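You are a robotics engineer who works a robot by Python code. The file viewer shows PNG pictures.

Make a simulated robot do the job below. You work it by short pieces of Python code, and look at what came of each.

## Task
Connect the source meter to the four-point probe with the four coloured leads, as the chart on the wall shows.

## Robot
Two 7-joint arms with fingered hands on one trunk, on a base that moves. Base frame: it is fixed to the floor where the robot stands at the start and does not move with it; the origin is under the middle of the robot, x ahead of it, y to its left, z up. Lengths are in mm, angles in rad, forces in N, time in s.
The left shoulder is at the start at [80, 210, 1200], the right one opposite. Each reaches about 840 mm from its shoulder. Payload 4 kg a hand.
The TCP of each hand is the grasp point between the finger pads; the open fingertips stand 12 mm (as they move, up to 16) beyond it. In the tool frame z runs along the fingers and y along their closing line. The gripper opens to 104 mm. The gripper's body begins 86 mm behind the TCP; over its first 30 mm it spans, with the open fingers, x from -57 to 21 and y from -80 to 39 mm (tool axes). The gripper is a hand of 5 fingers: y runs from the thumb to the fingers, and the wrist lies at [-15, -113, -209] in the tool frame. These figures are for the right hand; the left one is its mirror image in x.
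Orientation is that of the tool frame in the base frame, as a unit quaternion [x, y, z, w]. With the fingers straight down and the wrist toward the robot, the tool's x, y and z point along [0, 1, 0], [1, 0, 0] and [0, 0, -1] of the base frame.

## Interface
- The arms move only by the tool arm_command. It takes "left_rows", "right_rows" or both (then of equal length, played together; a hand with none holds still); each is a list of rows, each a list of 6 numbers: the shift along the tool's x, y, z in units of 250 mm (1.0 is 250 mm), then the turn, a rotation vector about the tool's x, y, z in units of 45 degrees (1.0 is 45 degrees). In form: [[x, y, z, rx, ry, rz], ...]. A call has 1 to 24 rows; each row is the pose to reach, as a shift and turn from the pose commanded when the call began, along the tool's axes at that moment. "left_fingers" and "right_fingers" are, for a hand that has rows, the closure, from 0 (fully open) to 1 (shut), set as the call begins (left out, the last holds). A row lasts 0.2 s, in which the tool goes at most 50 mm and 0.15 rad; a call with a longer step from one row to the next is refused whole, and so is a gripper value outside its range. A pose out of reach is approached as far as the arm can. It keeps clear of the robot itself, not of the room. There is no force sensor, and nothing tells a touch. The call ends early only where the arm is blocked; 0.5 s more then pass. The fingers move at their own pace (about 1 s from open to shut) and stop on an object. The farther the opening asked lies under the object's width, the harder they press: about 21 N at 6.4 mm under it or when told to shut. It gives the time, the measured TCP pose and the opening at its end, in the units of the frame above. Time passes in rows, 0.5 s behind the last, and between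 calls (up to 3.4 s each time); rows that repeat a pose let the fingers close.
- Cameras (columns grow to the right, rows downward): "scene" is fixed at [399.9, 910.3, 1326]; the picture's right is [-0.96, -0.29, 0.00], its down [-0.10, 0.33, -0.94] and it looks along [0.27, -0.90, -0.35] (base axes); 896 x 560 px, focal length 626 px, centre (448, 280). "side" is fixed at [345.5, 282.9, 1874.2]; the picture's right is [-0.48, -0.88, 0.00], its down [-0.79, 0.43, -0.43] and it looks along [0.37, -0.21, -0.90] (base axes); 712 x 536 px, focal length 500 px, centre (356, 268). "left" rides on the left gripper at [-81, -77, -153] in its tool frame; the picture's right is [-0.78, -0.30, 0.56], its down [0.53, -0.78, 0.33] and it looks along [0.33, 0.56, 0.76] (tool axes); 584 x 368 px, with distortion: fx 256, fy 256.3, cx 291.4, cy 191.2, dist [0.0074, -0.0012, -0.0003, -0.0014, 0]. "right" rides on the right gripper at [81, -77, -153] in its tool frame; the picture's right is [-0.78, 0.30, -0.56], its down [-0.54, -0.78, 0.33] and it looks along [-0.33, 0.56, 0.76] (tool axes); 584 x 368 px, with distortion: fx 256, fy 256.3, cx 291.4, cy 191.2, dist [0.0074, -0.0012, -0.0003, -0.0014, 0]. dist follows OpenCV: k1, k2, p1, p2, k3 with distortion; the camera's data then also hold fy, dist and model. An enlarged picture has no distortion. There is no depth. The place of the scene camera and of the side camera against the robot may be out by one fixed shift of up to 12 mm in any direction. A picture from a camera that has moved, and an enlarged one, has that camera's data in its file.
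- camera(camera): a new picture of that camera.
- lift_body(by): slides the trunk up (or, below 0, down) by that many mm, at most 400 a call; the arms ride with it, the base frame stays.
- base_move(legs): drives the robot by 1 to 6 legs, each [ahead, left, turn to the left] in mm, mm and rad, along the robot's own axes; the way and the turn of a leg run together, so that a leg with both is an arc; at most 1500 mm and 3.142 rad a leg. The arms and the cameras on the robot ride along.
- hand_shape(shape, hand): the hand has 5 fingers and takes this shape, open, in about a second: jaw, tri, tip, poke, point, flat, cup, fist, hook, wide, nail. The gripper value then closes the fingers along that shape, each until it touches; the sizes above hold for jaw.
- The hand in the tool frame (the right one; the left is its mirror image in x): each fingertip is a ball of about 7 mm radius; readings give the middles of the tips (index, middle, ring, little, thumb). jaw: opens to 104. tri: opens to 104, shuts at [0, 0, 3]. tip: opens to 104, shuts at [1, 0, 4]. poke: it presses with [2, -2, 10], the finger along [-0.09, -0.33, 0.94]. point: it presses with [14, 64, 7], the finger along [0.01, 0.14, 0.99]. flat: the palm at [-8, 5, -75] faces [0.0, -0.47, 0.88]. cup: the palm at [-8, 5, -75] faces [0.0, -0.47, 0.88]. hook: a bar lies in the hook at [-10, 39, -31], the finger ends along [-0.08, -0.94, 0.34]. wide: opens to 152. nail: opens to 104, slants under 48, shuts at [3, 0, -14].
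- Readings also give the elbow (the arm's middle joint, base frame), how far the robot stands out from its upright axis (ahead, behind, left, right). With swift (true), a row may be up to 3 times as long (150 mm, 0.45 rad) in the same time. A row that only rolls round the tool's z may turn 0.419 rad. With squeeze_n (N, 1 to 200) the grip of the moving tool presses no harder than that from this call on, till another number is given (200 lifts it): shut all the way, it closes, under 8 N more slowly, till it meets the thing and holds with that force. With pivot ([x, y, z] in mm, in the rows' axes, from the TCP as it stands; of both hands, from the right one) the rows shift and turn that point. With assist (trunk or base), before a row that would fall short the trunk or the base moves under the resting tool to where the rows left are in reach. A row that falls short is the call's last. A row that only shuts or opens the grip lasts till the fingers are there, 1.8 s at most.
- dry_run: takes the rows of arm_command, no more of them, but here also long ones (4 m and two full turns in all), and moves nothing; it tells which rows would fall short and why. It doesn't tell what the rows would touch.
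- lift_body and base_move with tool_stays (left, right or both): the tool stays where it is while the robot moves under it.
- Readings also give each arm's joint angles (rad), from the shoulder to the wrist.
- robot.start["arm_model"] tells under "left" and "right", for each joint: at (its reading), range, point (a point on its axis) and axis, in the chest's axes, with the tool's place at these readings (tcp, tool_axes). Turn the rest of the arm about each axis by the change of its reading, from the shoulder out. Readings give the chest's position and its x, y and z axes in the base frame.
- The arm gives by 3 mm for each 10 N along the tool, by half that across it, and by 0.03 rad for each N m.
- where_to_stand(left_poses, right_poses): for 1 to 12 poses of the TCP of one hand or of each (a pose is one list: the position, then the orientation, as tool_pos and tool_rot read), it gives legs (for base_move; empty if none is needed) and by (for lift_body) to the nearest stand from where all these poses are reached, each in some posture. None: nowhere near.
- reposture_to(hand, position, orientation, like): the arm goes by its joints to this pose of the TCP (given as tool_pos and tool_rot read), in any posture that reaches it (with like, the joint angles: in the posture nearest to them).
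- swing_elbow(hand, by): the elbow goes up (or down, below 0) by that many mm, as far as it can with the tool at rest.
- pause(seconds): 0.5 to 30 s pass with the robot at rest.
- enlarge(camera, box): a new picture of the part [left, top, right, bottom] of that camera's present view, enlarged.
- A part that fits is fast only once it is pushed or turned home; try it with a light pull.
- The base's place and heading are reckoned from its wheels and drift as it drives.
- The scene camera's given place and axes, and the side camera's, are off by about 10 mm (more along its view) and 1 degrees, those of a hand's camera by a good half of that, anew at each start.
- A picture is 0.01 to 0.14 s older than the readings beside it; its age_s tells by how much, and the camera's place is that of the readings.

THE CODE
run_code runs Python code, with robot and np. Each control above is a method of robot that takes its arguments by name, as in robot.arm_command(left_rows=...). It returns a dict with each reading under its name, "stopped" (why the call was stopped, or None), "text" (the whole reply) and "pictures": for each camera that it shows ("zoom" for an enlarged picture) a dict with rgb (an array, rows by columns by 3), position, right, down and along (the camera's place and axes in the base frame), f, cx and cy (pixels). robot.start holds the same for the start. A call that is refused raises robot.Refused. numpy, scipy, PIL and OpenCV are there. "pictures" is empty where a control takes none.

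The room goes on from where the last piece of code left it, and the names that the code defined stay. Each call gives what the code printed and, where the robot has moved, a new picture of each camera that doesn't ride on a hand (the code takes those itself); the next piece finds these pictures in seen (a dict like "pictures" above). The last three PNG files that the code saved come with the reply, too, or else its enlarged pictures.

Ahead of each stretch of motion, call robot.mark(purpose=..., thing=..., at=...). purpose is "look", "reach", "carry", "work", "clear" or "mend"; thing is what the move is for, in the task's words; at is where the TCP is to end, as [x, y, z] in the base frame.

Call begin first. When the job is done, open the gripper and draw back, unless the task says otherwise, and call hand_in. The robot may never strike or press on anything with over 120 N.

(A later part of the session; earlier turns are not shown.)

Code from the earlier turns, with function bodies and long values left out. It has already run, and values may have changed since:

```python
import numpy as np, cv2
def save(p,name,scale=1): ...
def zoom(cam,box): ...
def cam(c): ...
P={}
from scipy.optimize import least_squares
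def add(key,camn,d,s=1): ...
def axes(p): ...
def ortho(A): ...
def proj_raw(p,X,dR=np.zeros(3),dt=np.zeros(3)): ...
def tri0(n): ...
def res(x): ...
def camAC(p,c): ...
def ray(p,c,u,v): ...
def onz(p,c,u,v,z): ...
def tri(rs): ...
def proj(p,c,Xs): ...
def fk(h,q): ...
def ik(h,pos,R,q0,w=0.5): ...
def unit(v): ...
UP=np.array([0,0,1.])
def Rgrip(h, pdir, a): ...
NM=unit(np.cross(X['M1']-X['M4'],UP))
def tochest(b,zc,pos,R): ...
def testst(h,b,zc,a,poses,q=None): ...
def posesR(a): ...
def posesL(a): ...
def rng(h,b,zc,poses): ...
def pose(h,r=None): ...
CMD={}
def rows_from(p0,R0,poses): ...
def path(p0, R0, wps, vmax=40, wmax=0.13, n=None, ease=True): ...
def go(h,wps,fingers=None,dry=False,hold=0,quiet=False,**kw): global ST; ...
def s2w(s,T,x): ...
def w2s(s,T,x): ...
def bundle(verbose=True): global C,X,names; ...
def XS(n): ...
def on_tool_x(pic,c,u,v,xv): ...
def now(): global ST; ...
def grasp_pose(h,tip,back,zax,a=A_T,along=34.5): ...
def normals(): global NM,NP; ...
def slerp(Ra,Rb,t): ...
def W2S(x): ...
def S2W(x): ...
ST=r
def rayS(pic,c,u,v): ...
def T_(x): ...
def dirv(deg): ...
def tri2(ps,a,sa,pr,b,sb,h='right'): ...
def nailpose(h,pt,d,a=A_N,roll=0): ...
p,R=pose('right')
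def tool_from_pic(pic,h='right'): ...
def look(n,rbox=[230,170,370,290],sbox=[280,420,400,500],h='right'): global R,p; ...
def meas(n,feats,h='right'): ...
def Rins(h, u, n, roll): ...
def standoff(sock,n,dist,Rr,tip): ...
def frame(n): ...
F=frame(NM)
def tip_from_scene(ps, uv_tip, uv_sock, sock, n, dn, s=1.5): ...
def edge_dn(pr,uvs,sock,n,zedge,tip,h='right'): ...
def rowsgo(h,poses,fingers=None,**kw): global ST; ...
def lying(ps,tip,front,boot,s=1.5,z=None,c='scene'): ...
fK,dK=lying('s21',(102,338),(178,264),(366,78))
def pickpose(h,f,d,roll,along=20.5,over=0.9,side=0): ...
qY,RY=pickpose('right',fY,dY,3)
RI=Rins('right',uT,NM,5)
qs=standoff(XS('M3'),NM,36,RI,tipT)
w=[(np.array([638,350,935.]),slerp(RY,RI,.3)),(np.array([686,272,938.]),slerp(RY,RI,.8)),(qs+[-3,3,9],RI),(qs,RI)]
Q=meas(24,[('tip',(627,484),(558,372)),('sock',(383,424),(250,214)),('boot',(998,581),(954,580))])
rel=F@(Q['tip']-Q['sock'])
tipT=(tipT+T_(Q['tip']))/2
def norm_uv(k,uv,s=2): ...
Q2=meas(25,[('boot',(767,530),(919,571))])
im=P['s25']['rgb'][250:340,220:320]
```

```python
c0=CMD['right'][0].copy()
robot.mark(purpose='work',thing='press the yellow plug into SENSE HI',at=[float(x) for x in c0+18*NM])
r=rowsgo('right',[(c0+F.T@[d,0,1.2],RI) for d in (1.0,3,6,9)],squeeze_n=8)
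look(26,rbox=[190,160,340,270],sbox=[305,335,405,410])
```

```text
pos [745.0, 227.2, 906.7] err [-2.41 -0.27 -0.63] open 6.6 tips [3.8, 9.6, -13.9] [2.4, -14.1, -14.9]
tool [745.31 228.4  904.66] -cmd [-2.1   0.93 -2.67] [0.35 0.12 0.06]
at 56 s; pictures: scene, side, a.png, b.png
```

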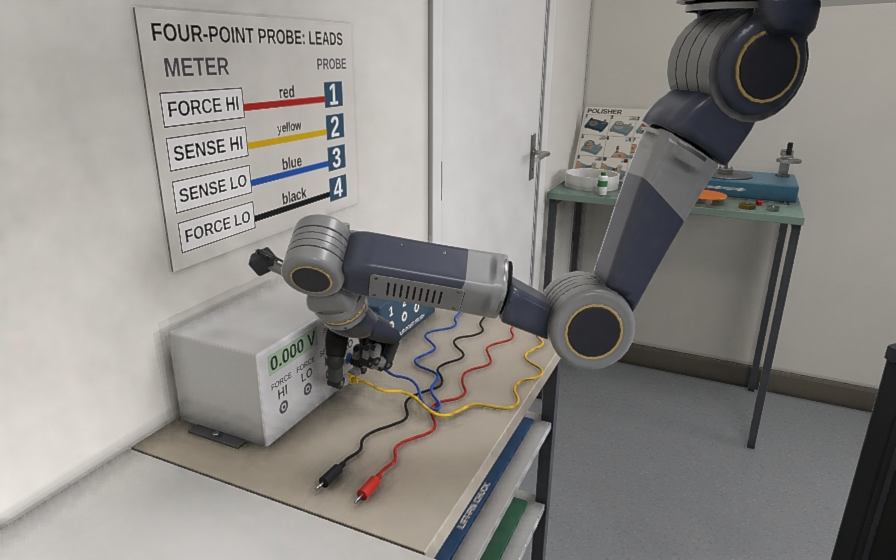

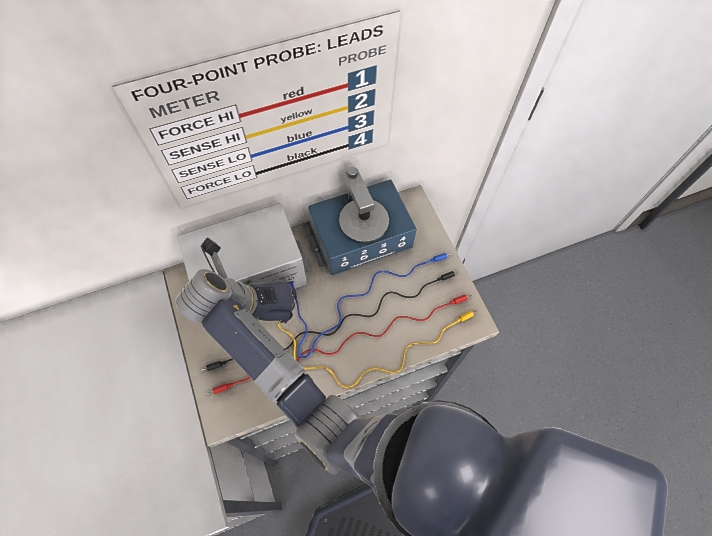

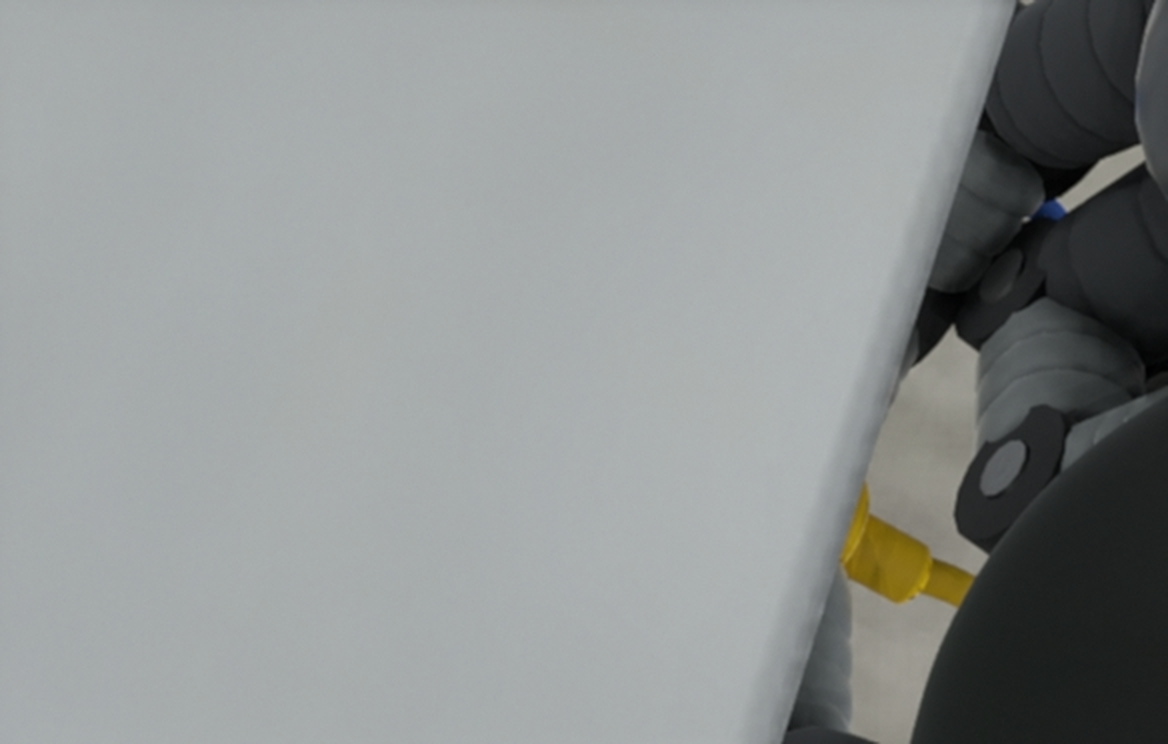

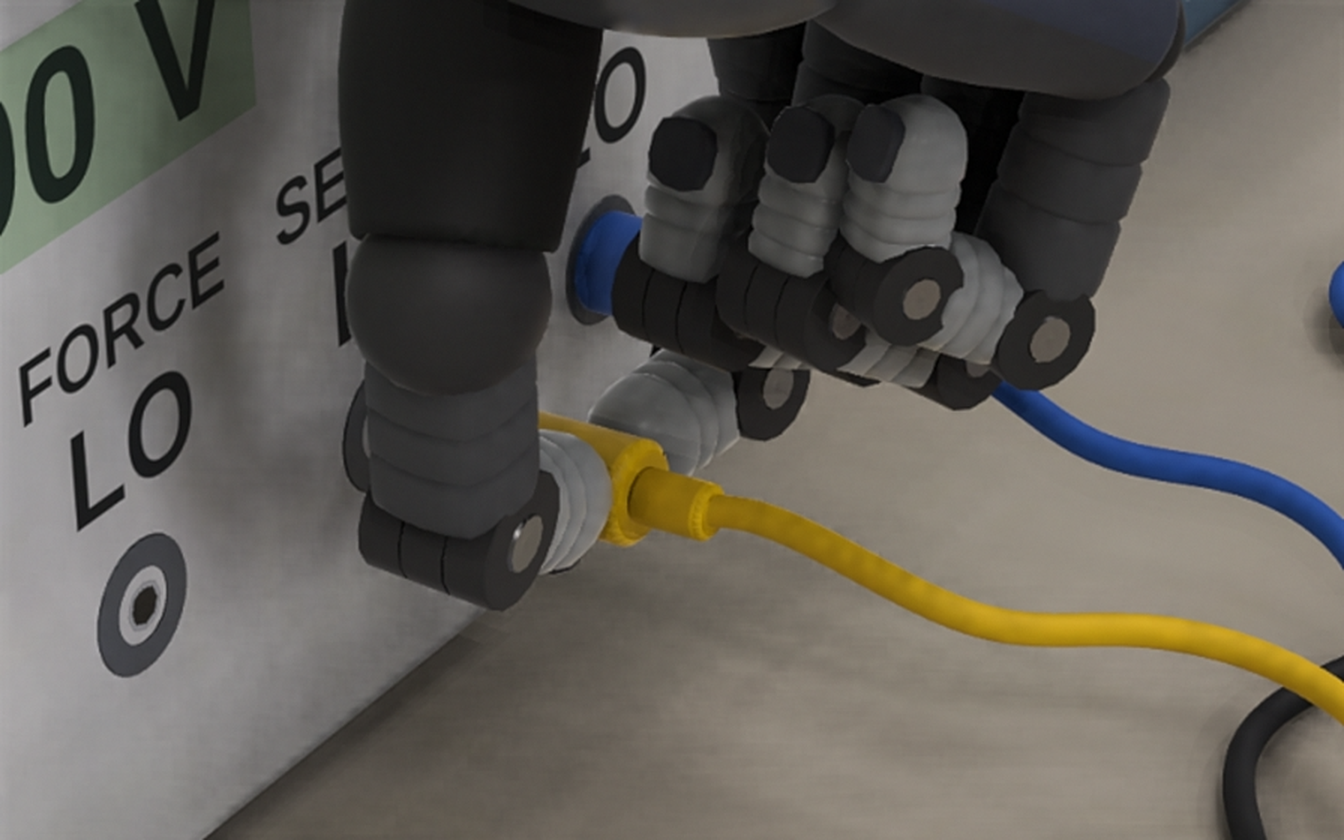

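```python
c0=CMD['right'][0].copy()
r=rowsgo('right',[(c0+d*NM,RI) for d in (2,4.5,7,9.5,12,14.5,16.5,17.5,17.5,14,10.5,8,6.5)],fingers=1.0,squeeze_n=20)
look(27,rbox=[190,160,340,270],sbox=[305,335,405,410])
print(proj(P['s27'],'scene',S2W(XS('M3')-39.3*NM))*1.5)
```

```text
pos [754.8, 226.4, 905.2] err [ 0.97 -0.11 -2.13] open 5.4 tips [2.8, 9.0, -12.2] [2.0, -11.3, -14.8]
tool [755.81 225.92 905.74] -cmd [ 1.98 -0.59 -1.59] [ 0.25 -0.03  0.12]
[[660.34 492.86]]
at 58 s; pictures: scene, side, a.png, b.png
```

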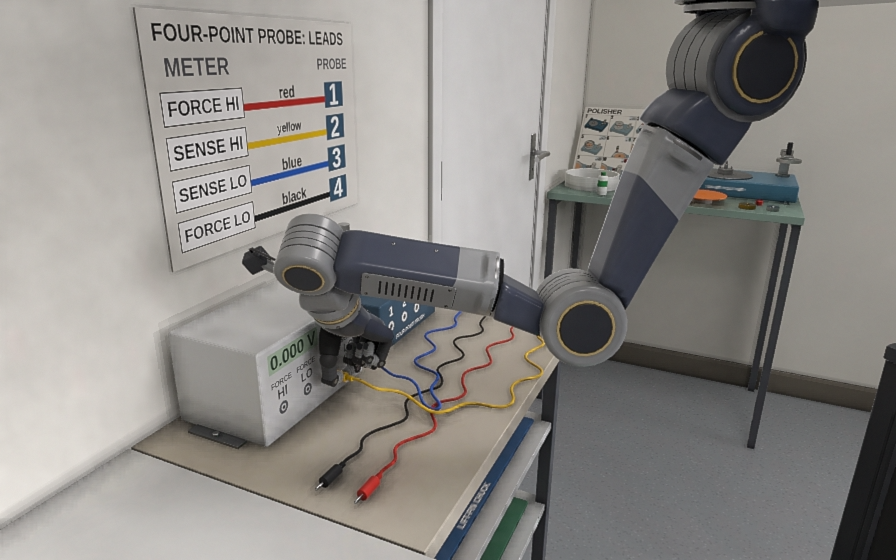

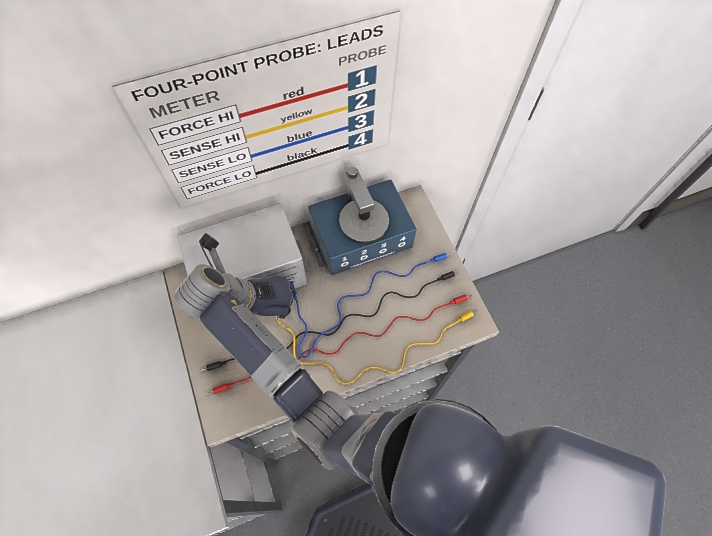

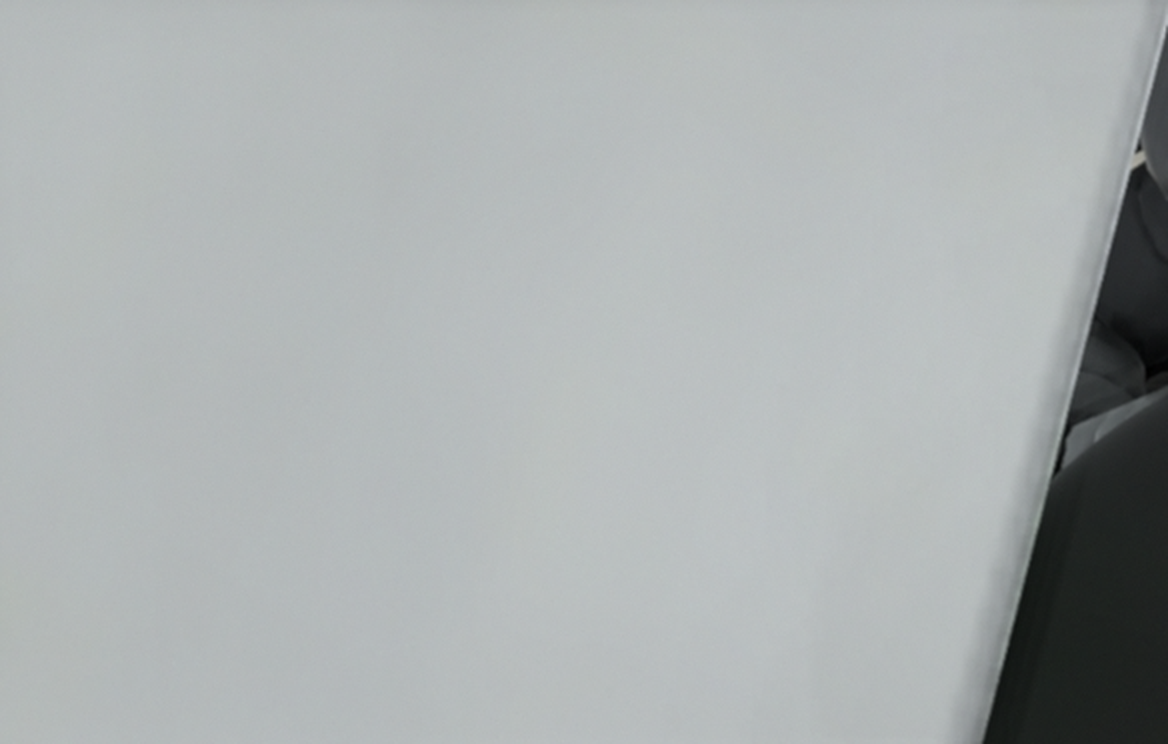

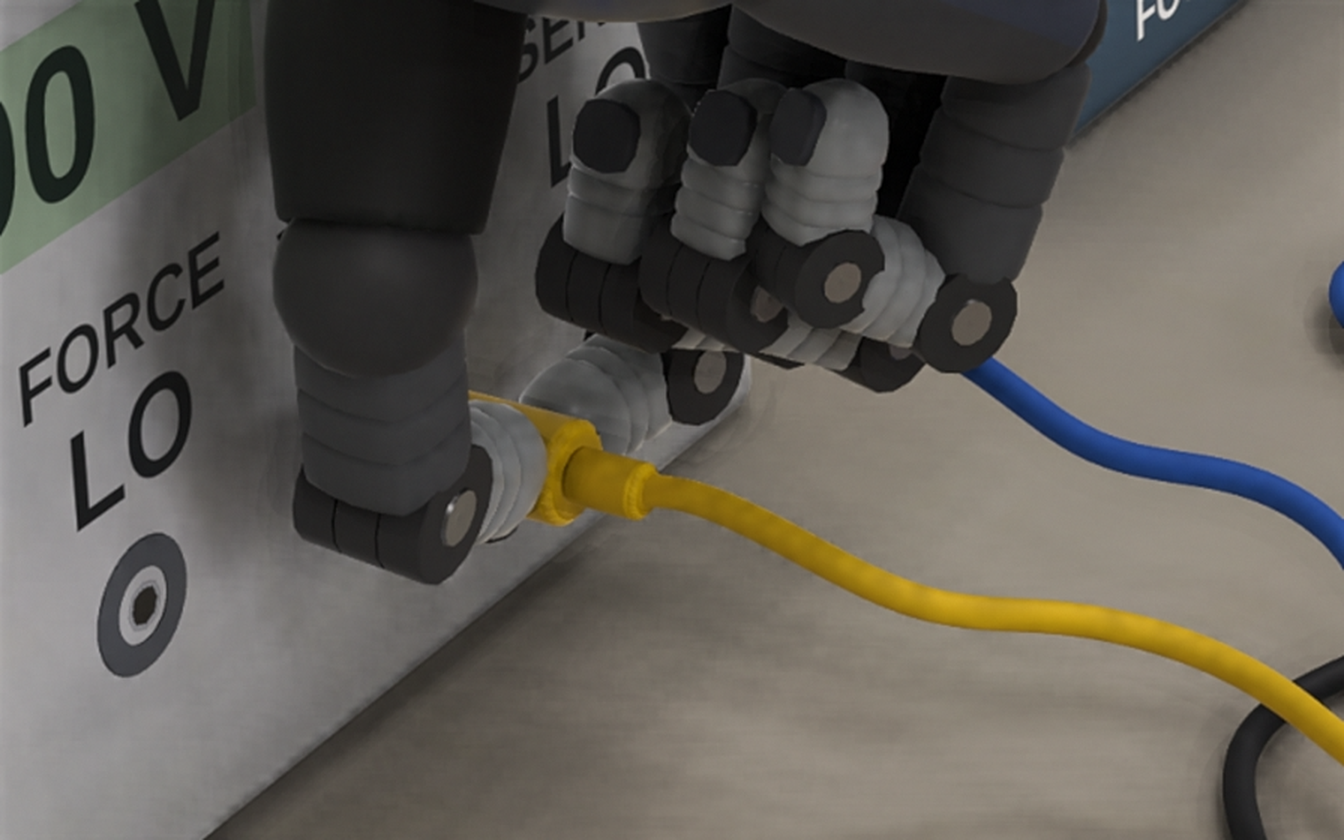

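```python
P['s28']=zoom('scene',[305,455,445,542.5])
print('plugs moved?',np.abs(P['s28']['rgb'][:, :520].astype(float)-P['s21']['rgb'][:, :520]).mean(), np.percentile(np.abs(P['s28']['rgb'][:, :520].astype(float)-P['s21']['rgb'][:, :520]),99.5))
def release(h,n,Rr,side=1.5,f=0.82):
    c0=CMD[h][0].copy();ty=Rr[:,1]
    return rowsgo(h,[(c0+1.5*n-0.5*side*ty,Rr),(c0+1.0*n-side*ty,Rr),(c0-3*n-side*ty+[0,0,9],Rr),(c0-16*n-side*ty+[0,0,29],Rr)],fingers=f)
qK,RK=pickpose('right',fK,dK,7)
robot.mark(purpose='clear',thing='let go of the yellow plug',at=[float(x) for x in CMD['right'][0]+[-16,2,29]])
release('right',NM,RI)
robot.mark(purpose='reach',thing='black lead, meter end',at=[float(x) for x in qK])
w=[(np.array([706,290,945.]),slerp(RI,RK,.45)),(qK+[0,-10,40],slerp(RI,RK,.96)),(qK+[0,0,18],RK)]
r=go('right',w,vmax=35,fingers=0.78)
look(29,sbox=[275,425,395,510])
```

```text
plugs moved? 8.420365155677656 27.0
pos [738.8, 228.4, 934.7] err [ 0.52 -1.95 -1.76] open 19.9 tips [3.3, 16.8, -14.0] [1.7, -17.5, -14.0]
rows 14 pos [695.1 375.3 893.6] err [-0.79 -0.3  -0.02] rot err deg [-0.05 -0.1  -0.08] open 23.4 tips [3.1, 19.2, -13.9] [2.7, -18.4, -15.5] q [0.185, 0.183, -0.04, 1.627, -0.244, -1.33, 0.731] elbow [357.7, 199.2, 1021.5] chest z 1319.5
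tool [694.71 375.36 892.97] -cmd [-1.19 -0.24 -0.65] [-0.21 -0.04 -0.01]
at 64 s; pictures: scene, side, a.png, b.png
```

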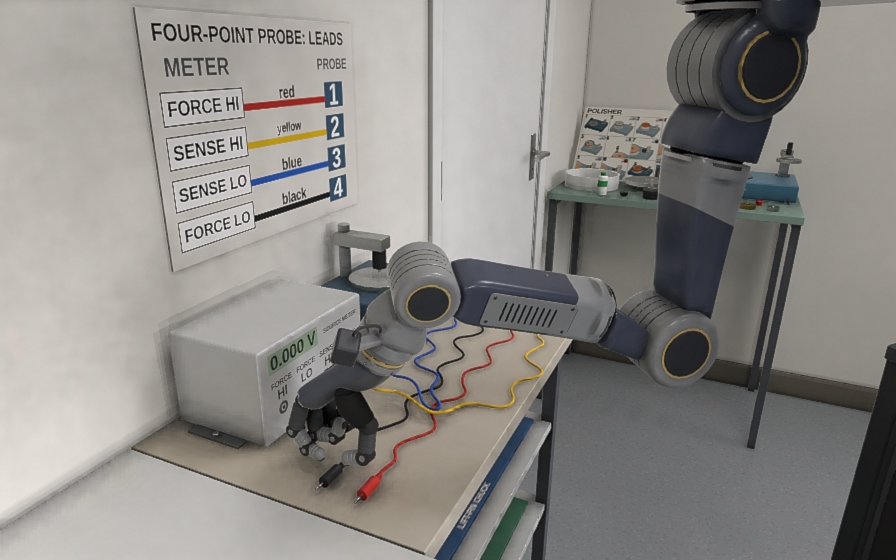

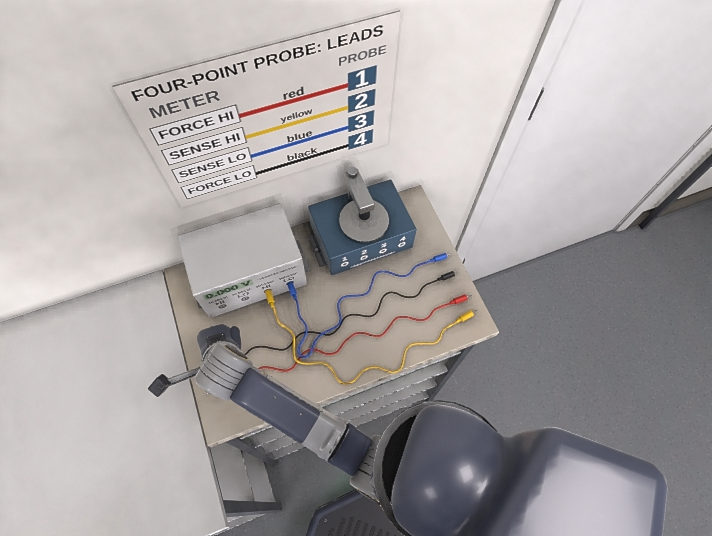

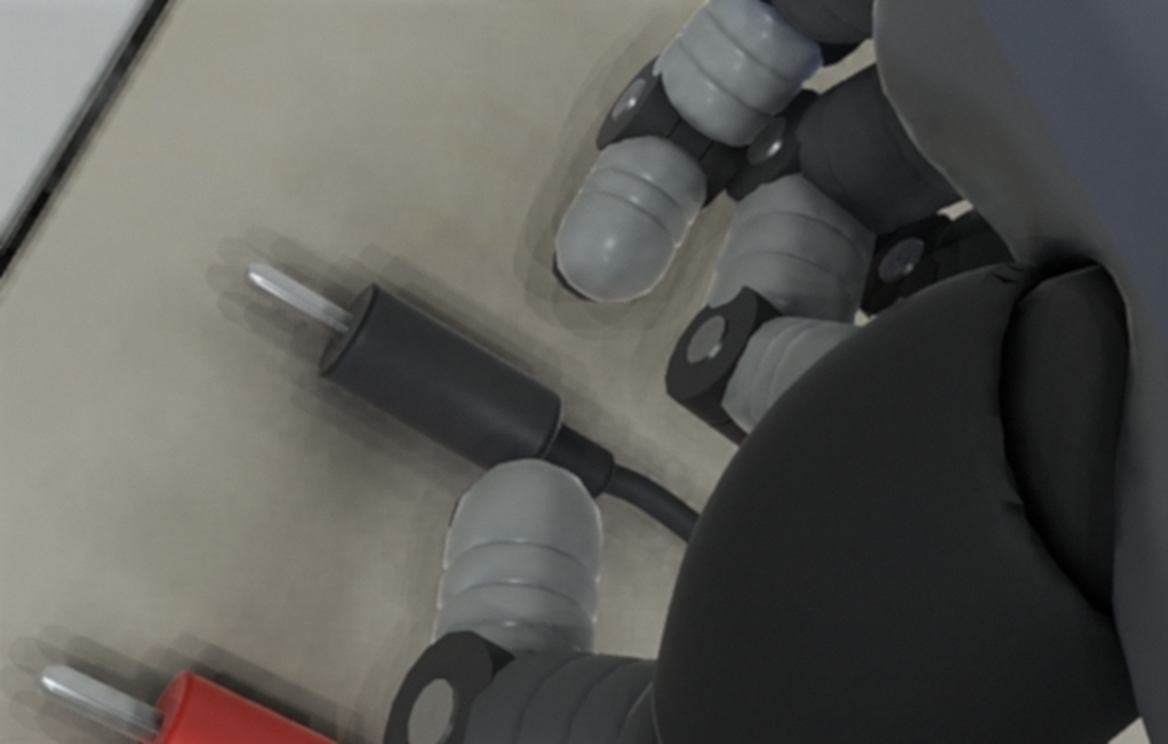

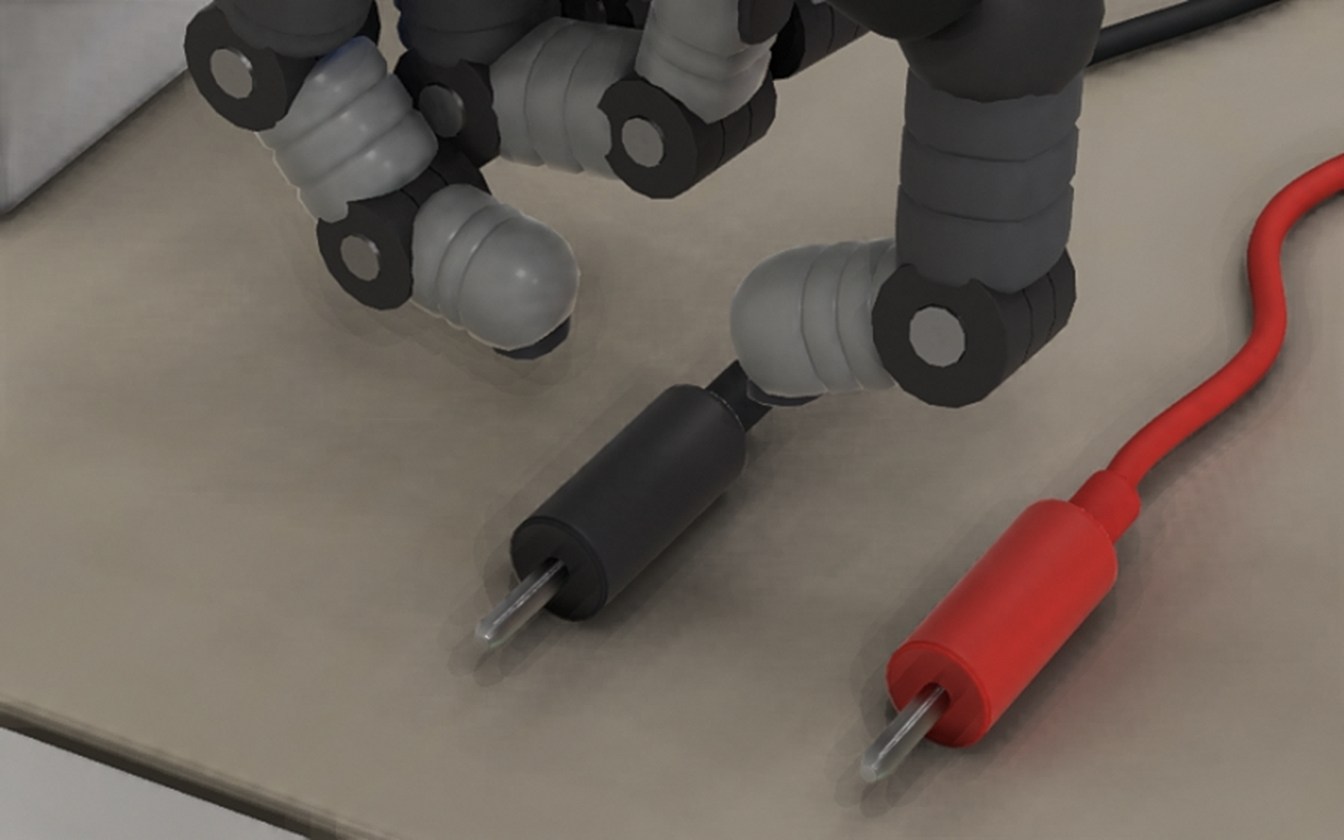

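```python
def gap(h): t=ST[h+'_fingertips'];return t[0][1]-t[4][1]
def pick(h,q,Rr,thing,dest,out=np.array([0,0,0.])):
    go(h,[(q,Rr)],vmax=7,quiet=True)
    rowsgo(h,[(q,Rr)]*3,fingers=1.0,squeeze_n=5)
    robot.mark(purpose='carry',thing=thing,at=[float(x) for x in dest])
    go(h,[(q+[0,0,9],Rr),(q+[0,0,25]+out,Rr)],vmax=8,quiet=True)
    print('gap',gap(h));return 19.5<gap(h)<26.5
ok=pick('right',qK,RK,'black lead, meter end, to FORCE LO',XS('M2')-20*NM,np.array([0,-3,0.]))
look(30,sbox=[275,415,395,500])
```

```text
pos [694.8, 374.1, 875.3] err [-1.09 -1.5  -0.32] open 7.3 tips [4.3, 9.6, -14.0] [3.7, -12.7, -16.3]
gap 22.2
tool [695.42 372.35 900.41] -cmd [-0.47 -0.26 -0.21] [-0.03 -0.1  -0.04]
at 68 s; pictures: scene, side, a.png, b.png
```

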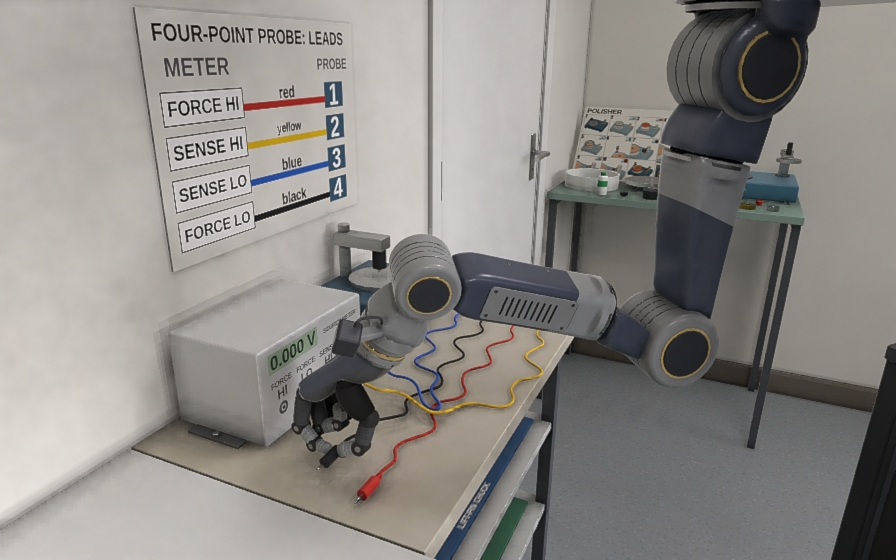

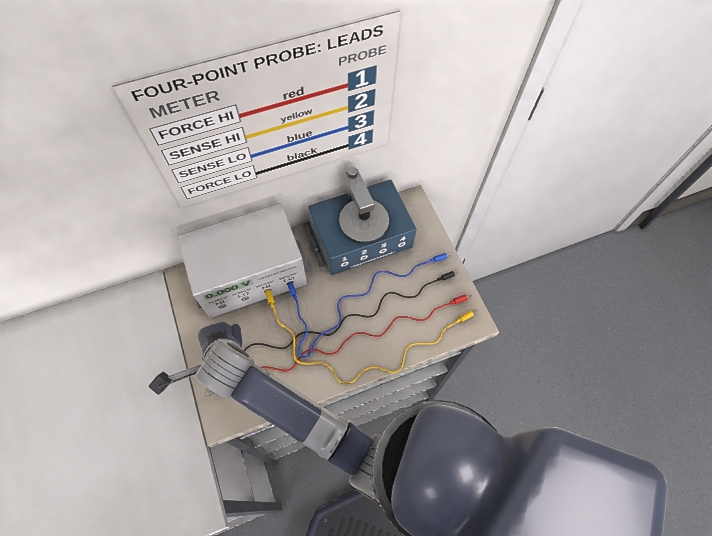

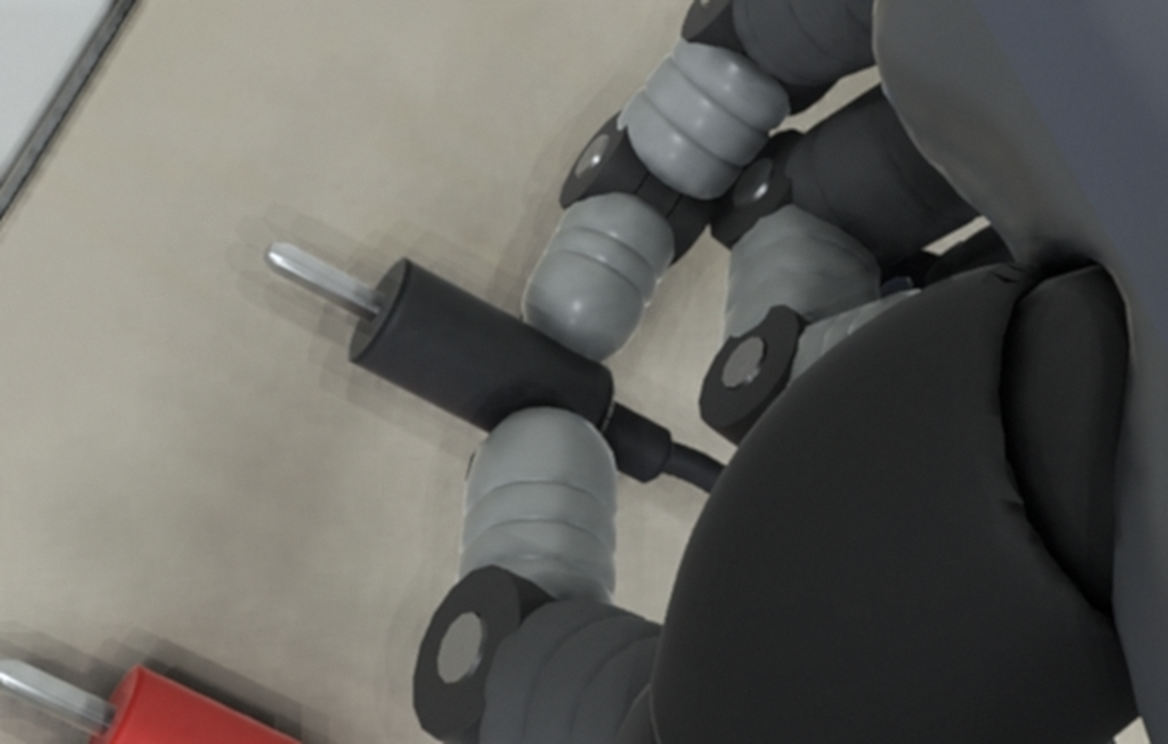

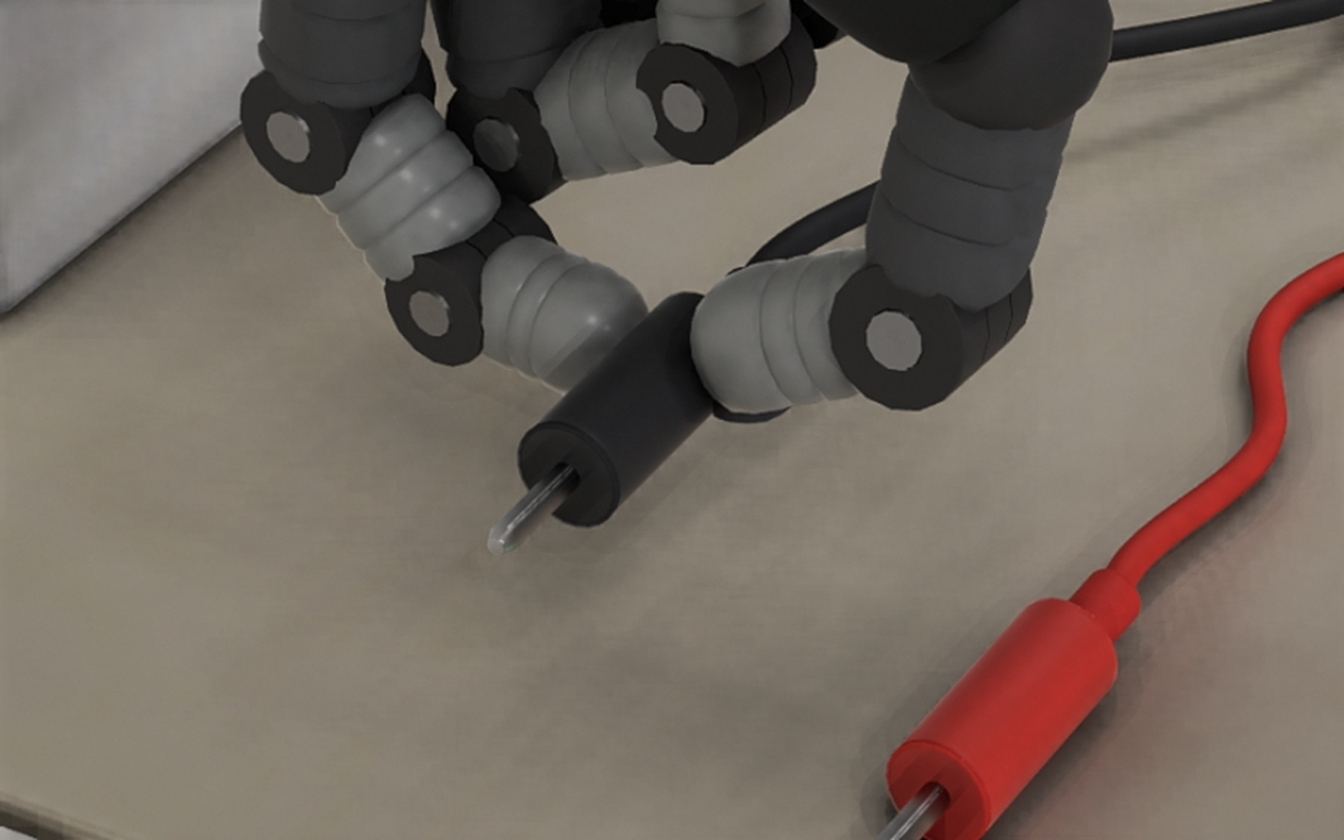

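```python
def fitplug(n,pts,sil,f0,d0,h='right',extra={}):
    # pts: {cam:{name:uv}}, sil: {cam:[uv...]} on the body's outline; cam 's' scene (1.5x), 'r' hand (2x), 'd' side (1.5x)
    AX={'tip':13.6,'front':0,'rear':-28,'boot':-38.6}
    def rr(c,uv):
        s={'s':1.5,'r':2,'d':1.5}[c];return rayS(P[c+str(n)],{'s':'scene','r':h,'d':'side'}[c],uv[0]/s,uv[1]/s)
    e1=unit(np.cross(d0,UP));e2=np.cross(e1,d0)
    def res(x):
        f=x[:3];d=unit(d0+x[3]*e1+x[4]*e2);o=[]
        for c in pts:
            for nm,uv in pts[c].items():
                a,v=rr(c,uv);q=f+AX[nm]*d;e=(q-a)-v*((q-a)@v);o+=list((e-0.5*d*(e@d))/.3)
        for c in sil:
            for uv in sil[c]:
                a,v=rr(c,uv);o.append((abs((a-f)@unit(np.cross(v,d)))-x[5])/.12)
        o.append((x[5]-6.45)/.1);return np.array(o)
    s=least_squares(res,np.r_[f0,0,0,6.45]);d=unit(d0+s.x[3]*e1+s.x[4]*e2)
    print('fit rms',np.sqrt(np.mean(s.fun**2)).round(2),'r',s.x[5].round(2),'front',s.x[:3],'dir',d.round(3).tolist(),'tool tip',T_(s.x[:3]+13.6*d),'u',(R.T@d).round(3).tolist());return s.x[:3],d
f_,d_=fitplug(30,{'s':dict(tip=(495,548),front=(568,473)),'r':dict(tip=(266,252),front=(379,310),boot=(664,456))},{'s':[(535,428),(665,299),(620,503),(708,416)],'r':[(412,261),(520,316),(358,363),(484,429)]},p+R@[24,0,-7],R@[1,0,.1])
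tipT=T_(f_+13.6*d_);uT=R.T@d_
RI=Rins('right',uT,NM,7)
qs=standoff(XS('M2'),NM,35,RI,tipT);print(qs)
w=[(np.array([700,340,922.]),slerp(RK,RI,.35)),(qs+[-6,14,16],slerp(RK,RI,.85)),(qs,RI)]
r=go('right',w,vmax=30)
look(31,rbox=[170,150,340,270],sbox=[285,350,385,425])
```

```text
fit rms 0.94 r 6.42 front [699.71 393.89 908.31] dir [0.107, 0.994, 0.021] tool tip [36.26 -0.13 -3.82] u [0.994, -0.033, 0.106]
[715.42 281.75 909.65]
rows 13 pos [714.8 280.6 909.7] err [-0.62 -1.15  0.05] rot err deg [-0.23 -0.07 -0.16] open 7.1 tips [3.8, 9.5, -12.7] [3.7, -12.7, -16.3] q [0.12, 0.504, 0.138, 1.278, -0.588, -1.976, 2.066] elbow [429.6, 255.1, 1048.6] chest z 1320.0
tool [715.06 278.94 908.32] -cmd [-0.35 -2.81 -1.33] [-0.05  0.09 -0.04]
at 71 s; pictures: scene, side, a.png, b.png
```

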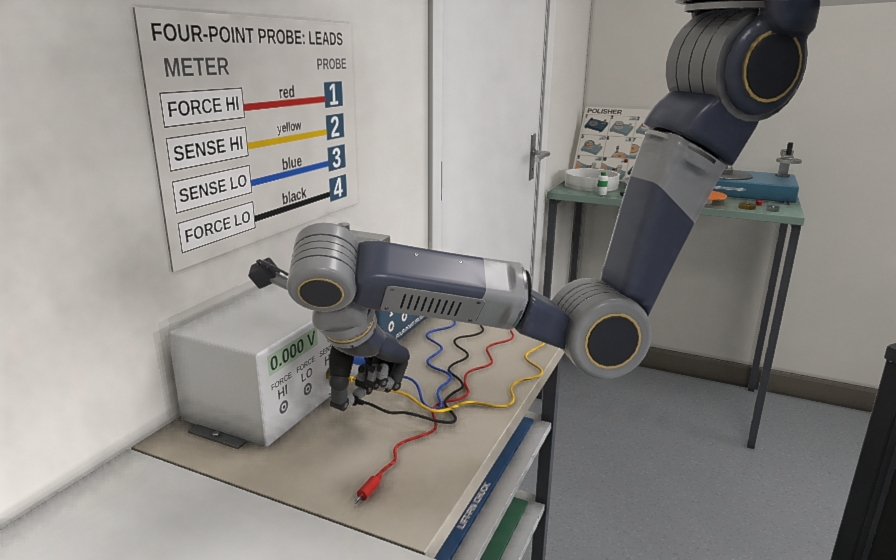

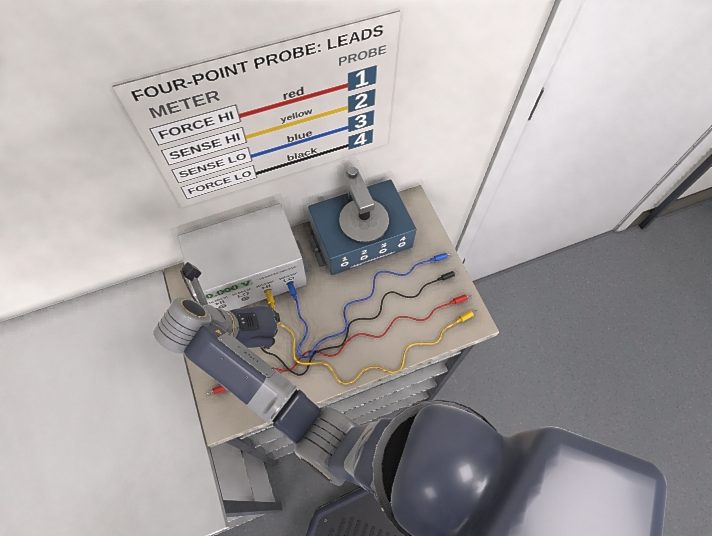

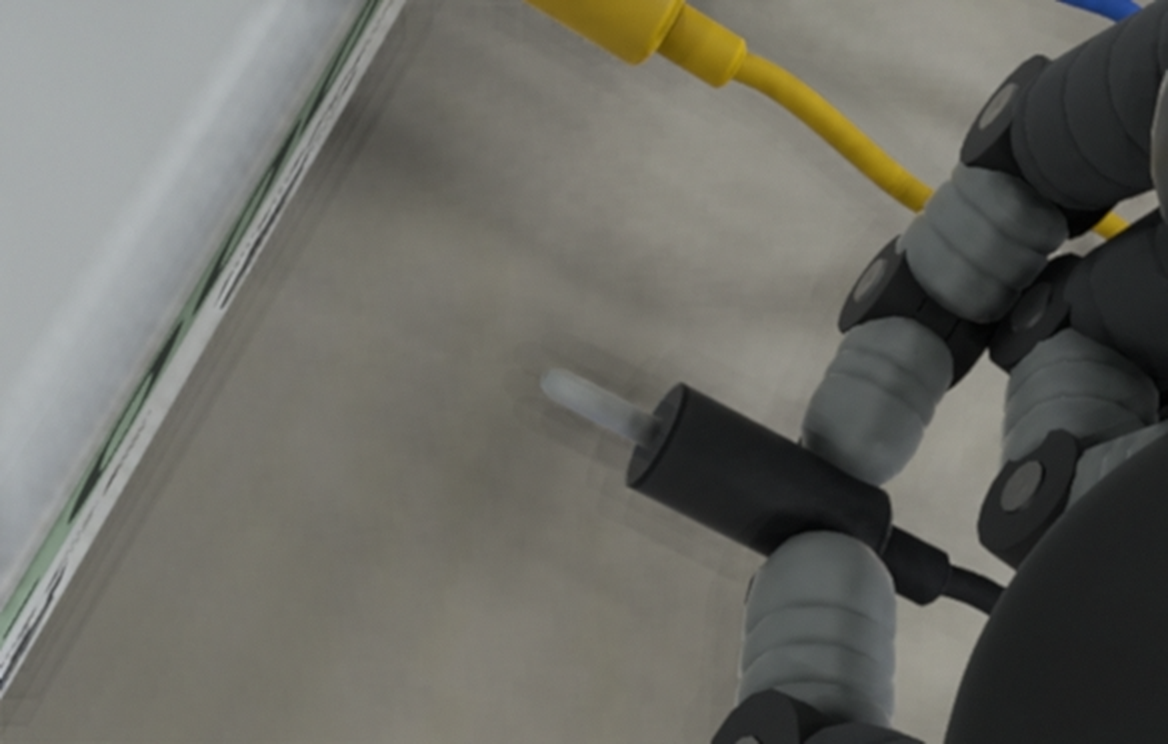

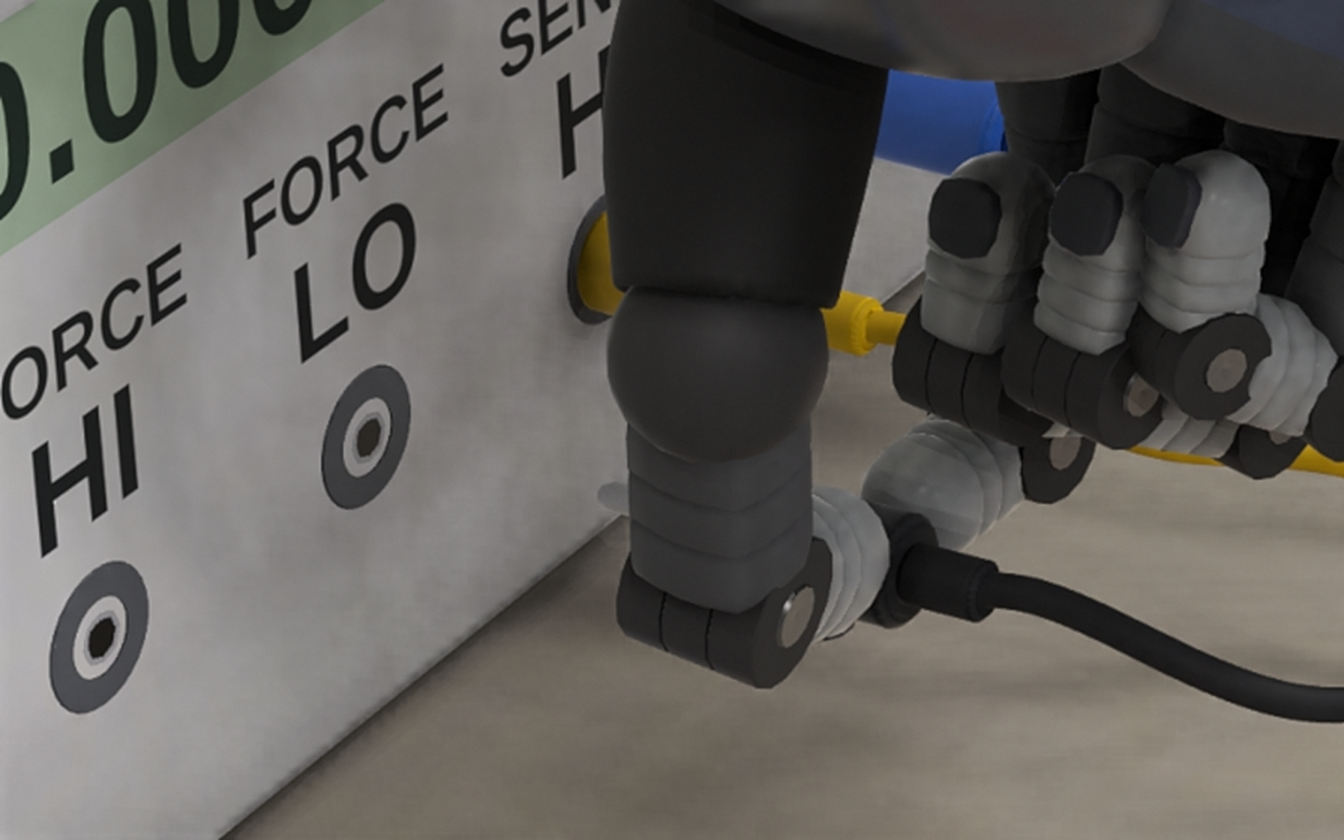

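```python
P['r31z']=zoom('right',[180,160,240,215]);save(np.clip((P['r31z']['rgb'].astype(float)-20)*1.8,0,255).astype(np.uint8),'a.png',2)
uv=proj(P['r31z'],'right',np.array([XS('M2')+8.2*np.cos(a)*F[1]+8.2*np.sin(a)*UP for a in np.arange(0,6.28,.785)]+[XS('M2')]))*2;print(uv)
```

```text
[[371.15 546.89]
 [413.4  467.89]
 [483.87 345.05]
 [536.76 258.2 ]
 [541.27 257.43]
 [499.02 335.83]
 [434.64 448.12]
 [381.77 535.56]
 [458.13 398.91]]
at 71 s; pictures: a.png
```

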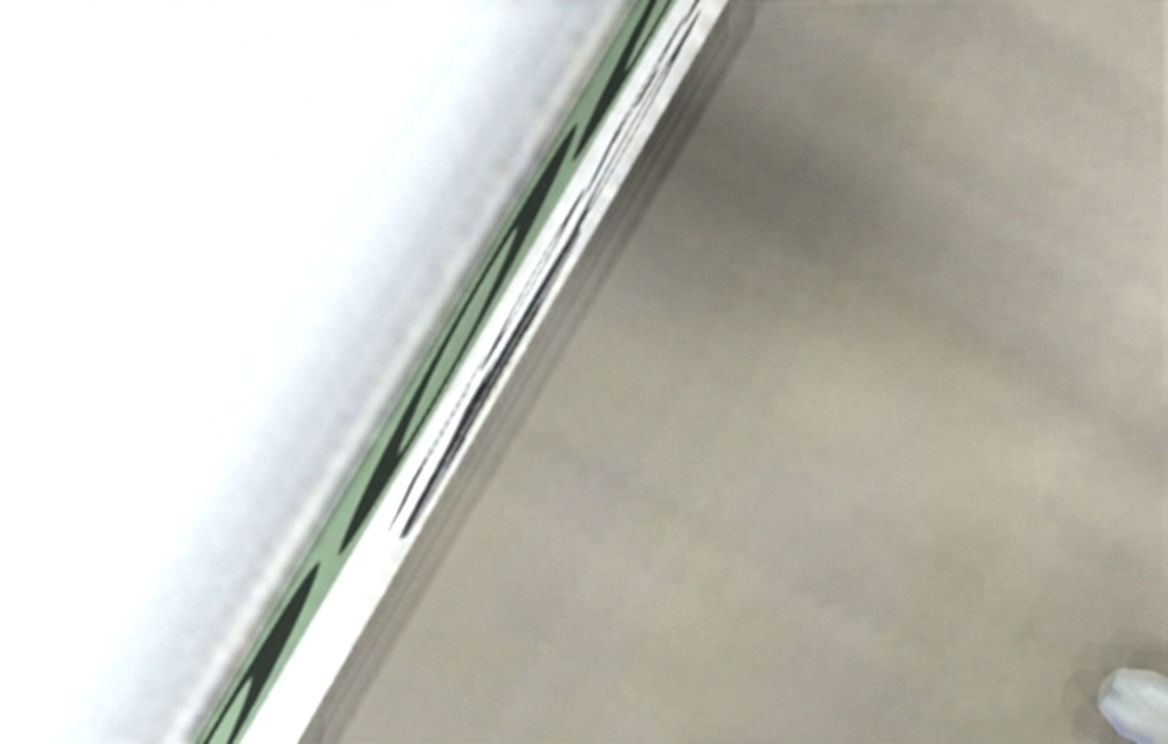

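```python
Q=meas(31,[('tip',(597,493),(541,378)),('boot',(985,591),(938,578)),('Yboot',(868,325),(738,66))])
S_,e=tri2('s31',(366,437),1.5,'r31z',(493,380),2);print('sock',S_,e)
rel=F@(Q['tip']-S_);print('tip-sock (n,t,z)',rel,' tip - model',F@(Q['tip']-XS('M2')),'axis',(F@unit(Q['tip']-Q['boot'])).round(3).tolist(),np.linalg.norm(Q['tip']-Q['boot']),'Yboot-sock',F@(Q['Yboot']-S_))
tipT=(tipT+T_(Q['tip']))/2
if np.abs(rel[1:]).max()<3.5:
    r=go('right',[(CMD['right'][0]+F.T@(np.array([-3,0,0.5])-rel),RI)],vmax=9)
    look(32,rbox=[190,160,340,270],sbox=[285,350,385,425])
```

```text
tip [752.74 273.52 918.15] [0.97, 0.97] tool [38.81 -2.71 -5.71]
boot [701.66 281.17 919.16] [1.16, 1.16] tool [-12.43  -1.06 -12.1 ]
Yboot [739.99 227.9  917.95] [1.05, 1.05] tool [ 35.14  44.16 -11.6 ]
sock [784.55 268.51 917.1 ] [0.94, 0.94]
tip-sock (n,t,z) [-32.2    0.25   1.06]  tip - model [-32.5   -0.63   1.05] axis [1.0, -0.0, -0.02] 51.660783782709 Yboot-sock [-38.06 -46.76   0.85]
rows 4 pos [744.  275.  907.4] err [-0.26 -2.18 -1.69] rot err deg [-0.13  0.03  0.09] open 7.1 tips [2.9, 9.8, -12.5] [3.2, -13.1, -14.6] q [0.164, 0.581, 0.145, 1.161, -0.599, -1.92, 2.047] elbow [453.9, 258.4, 1058.5] chest z 1320.0
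tool [744.94 276.61 907.06] -cmd [ 0.68 -0.57 -2.04] [-0.06  0.18  0.03]
at 72 s; pictures: scene, side, a.png, b.png
```

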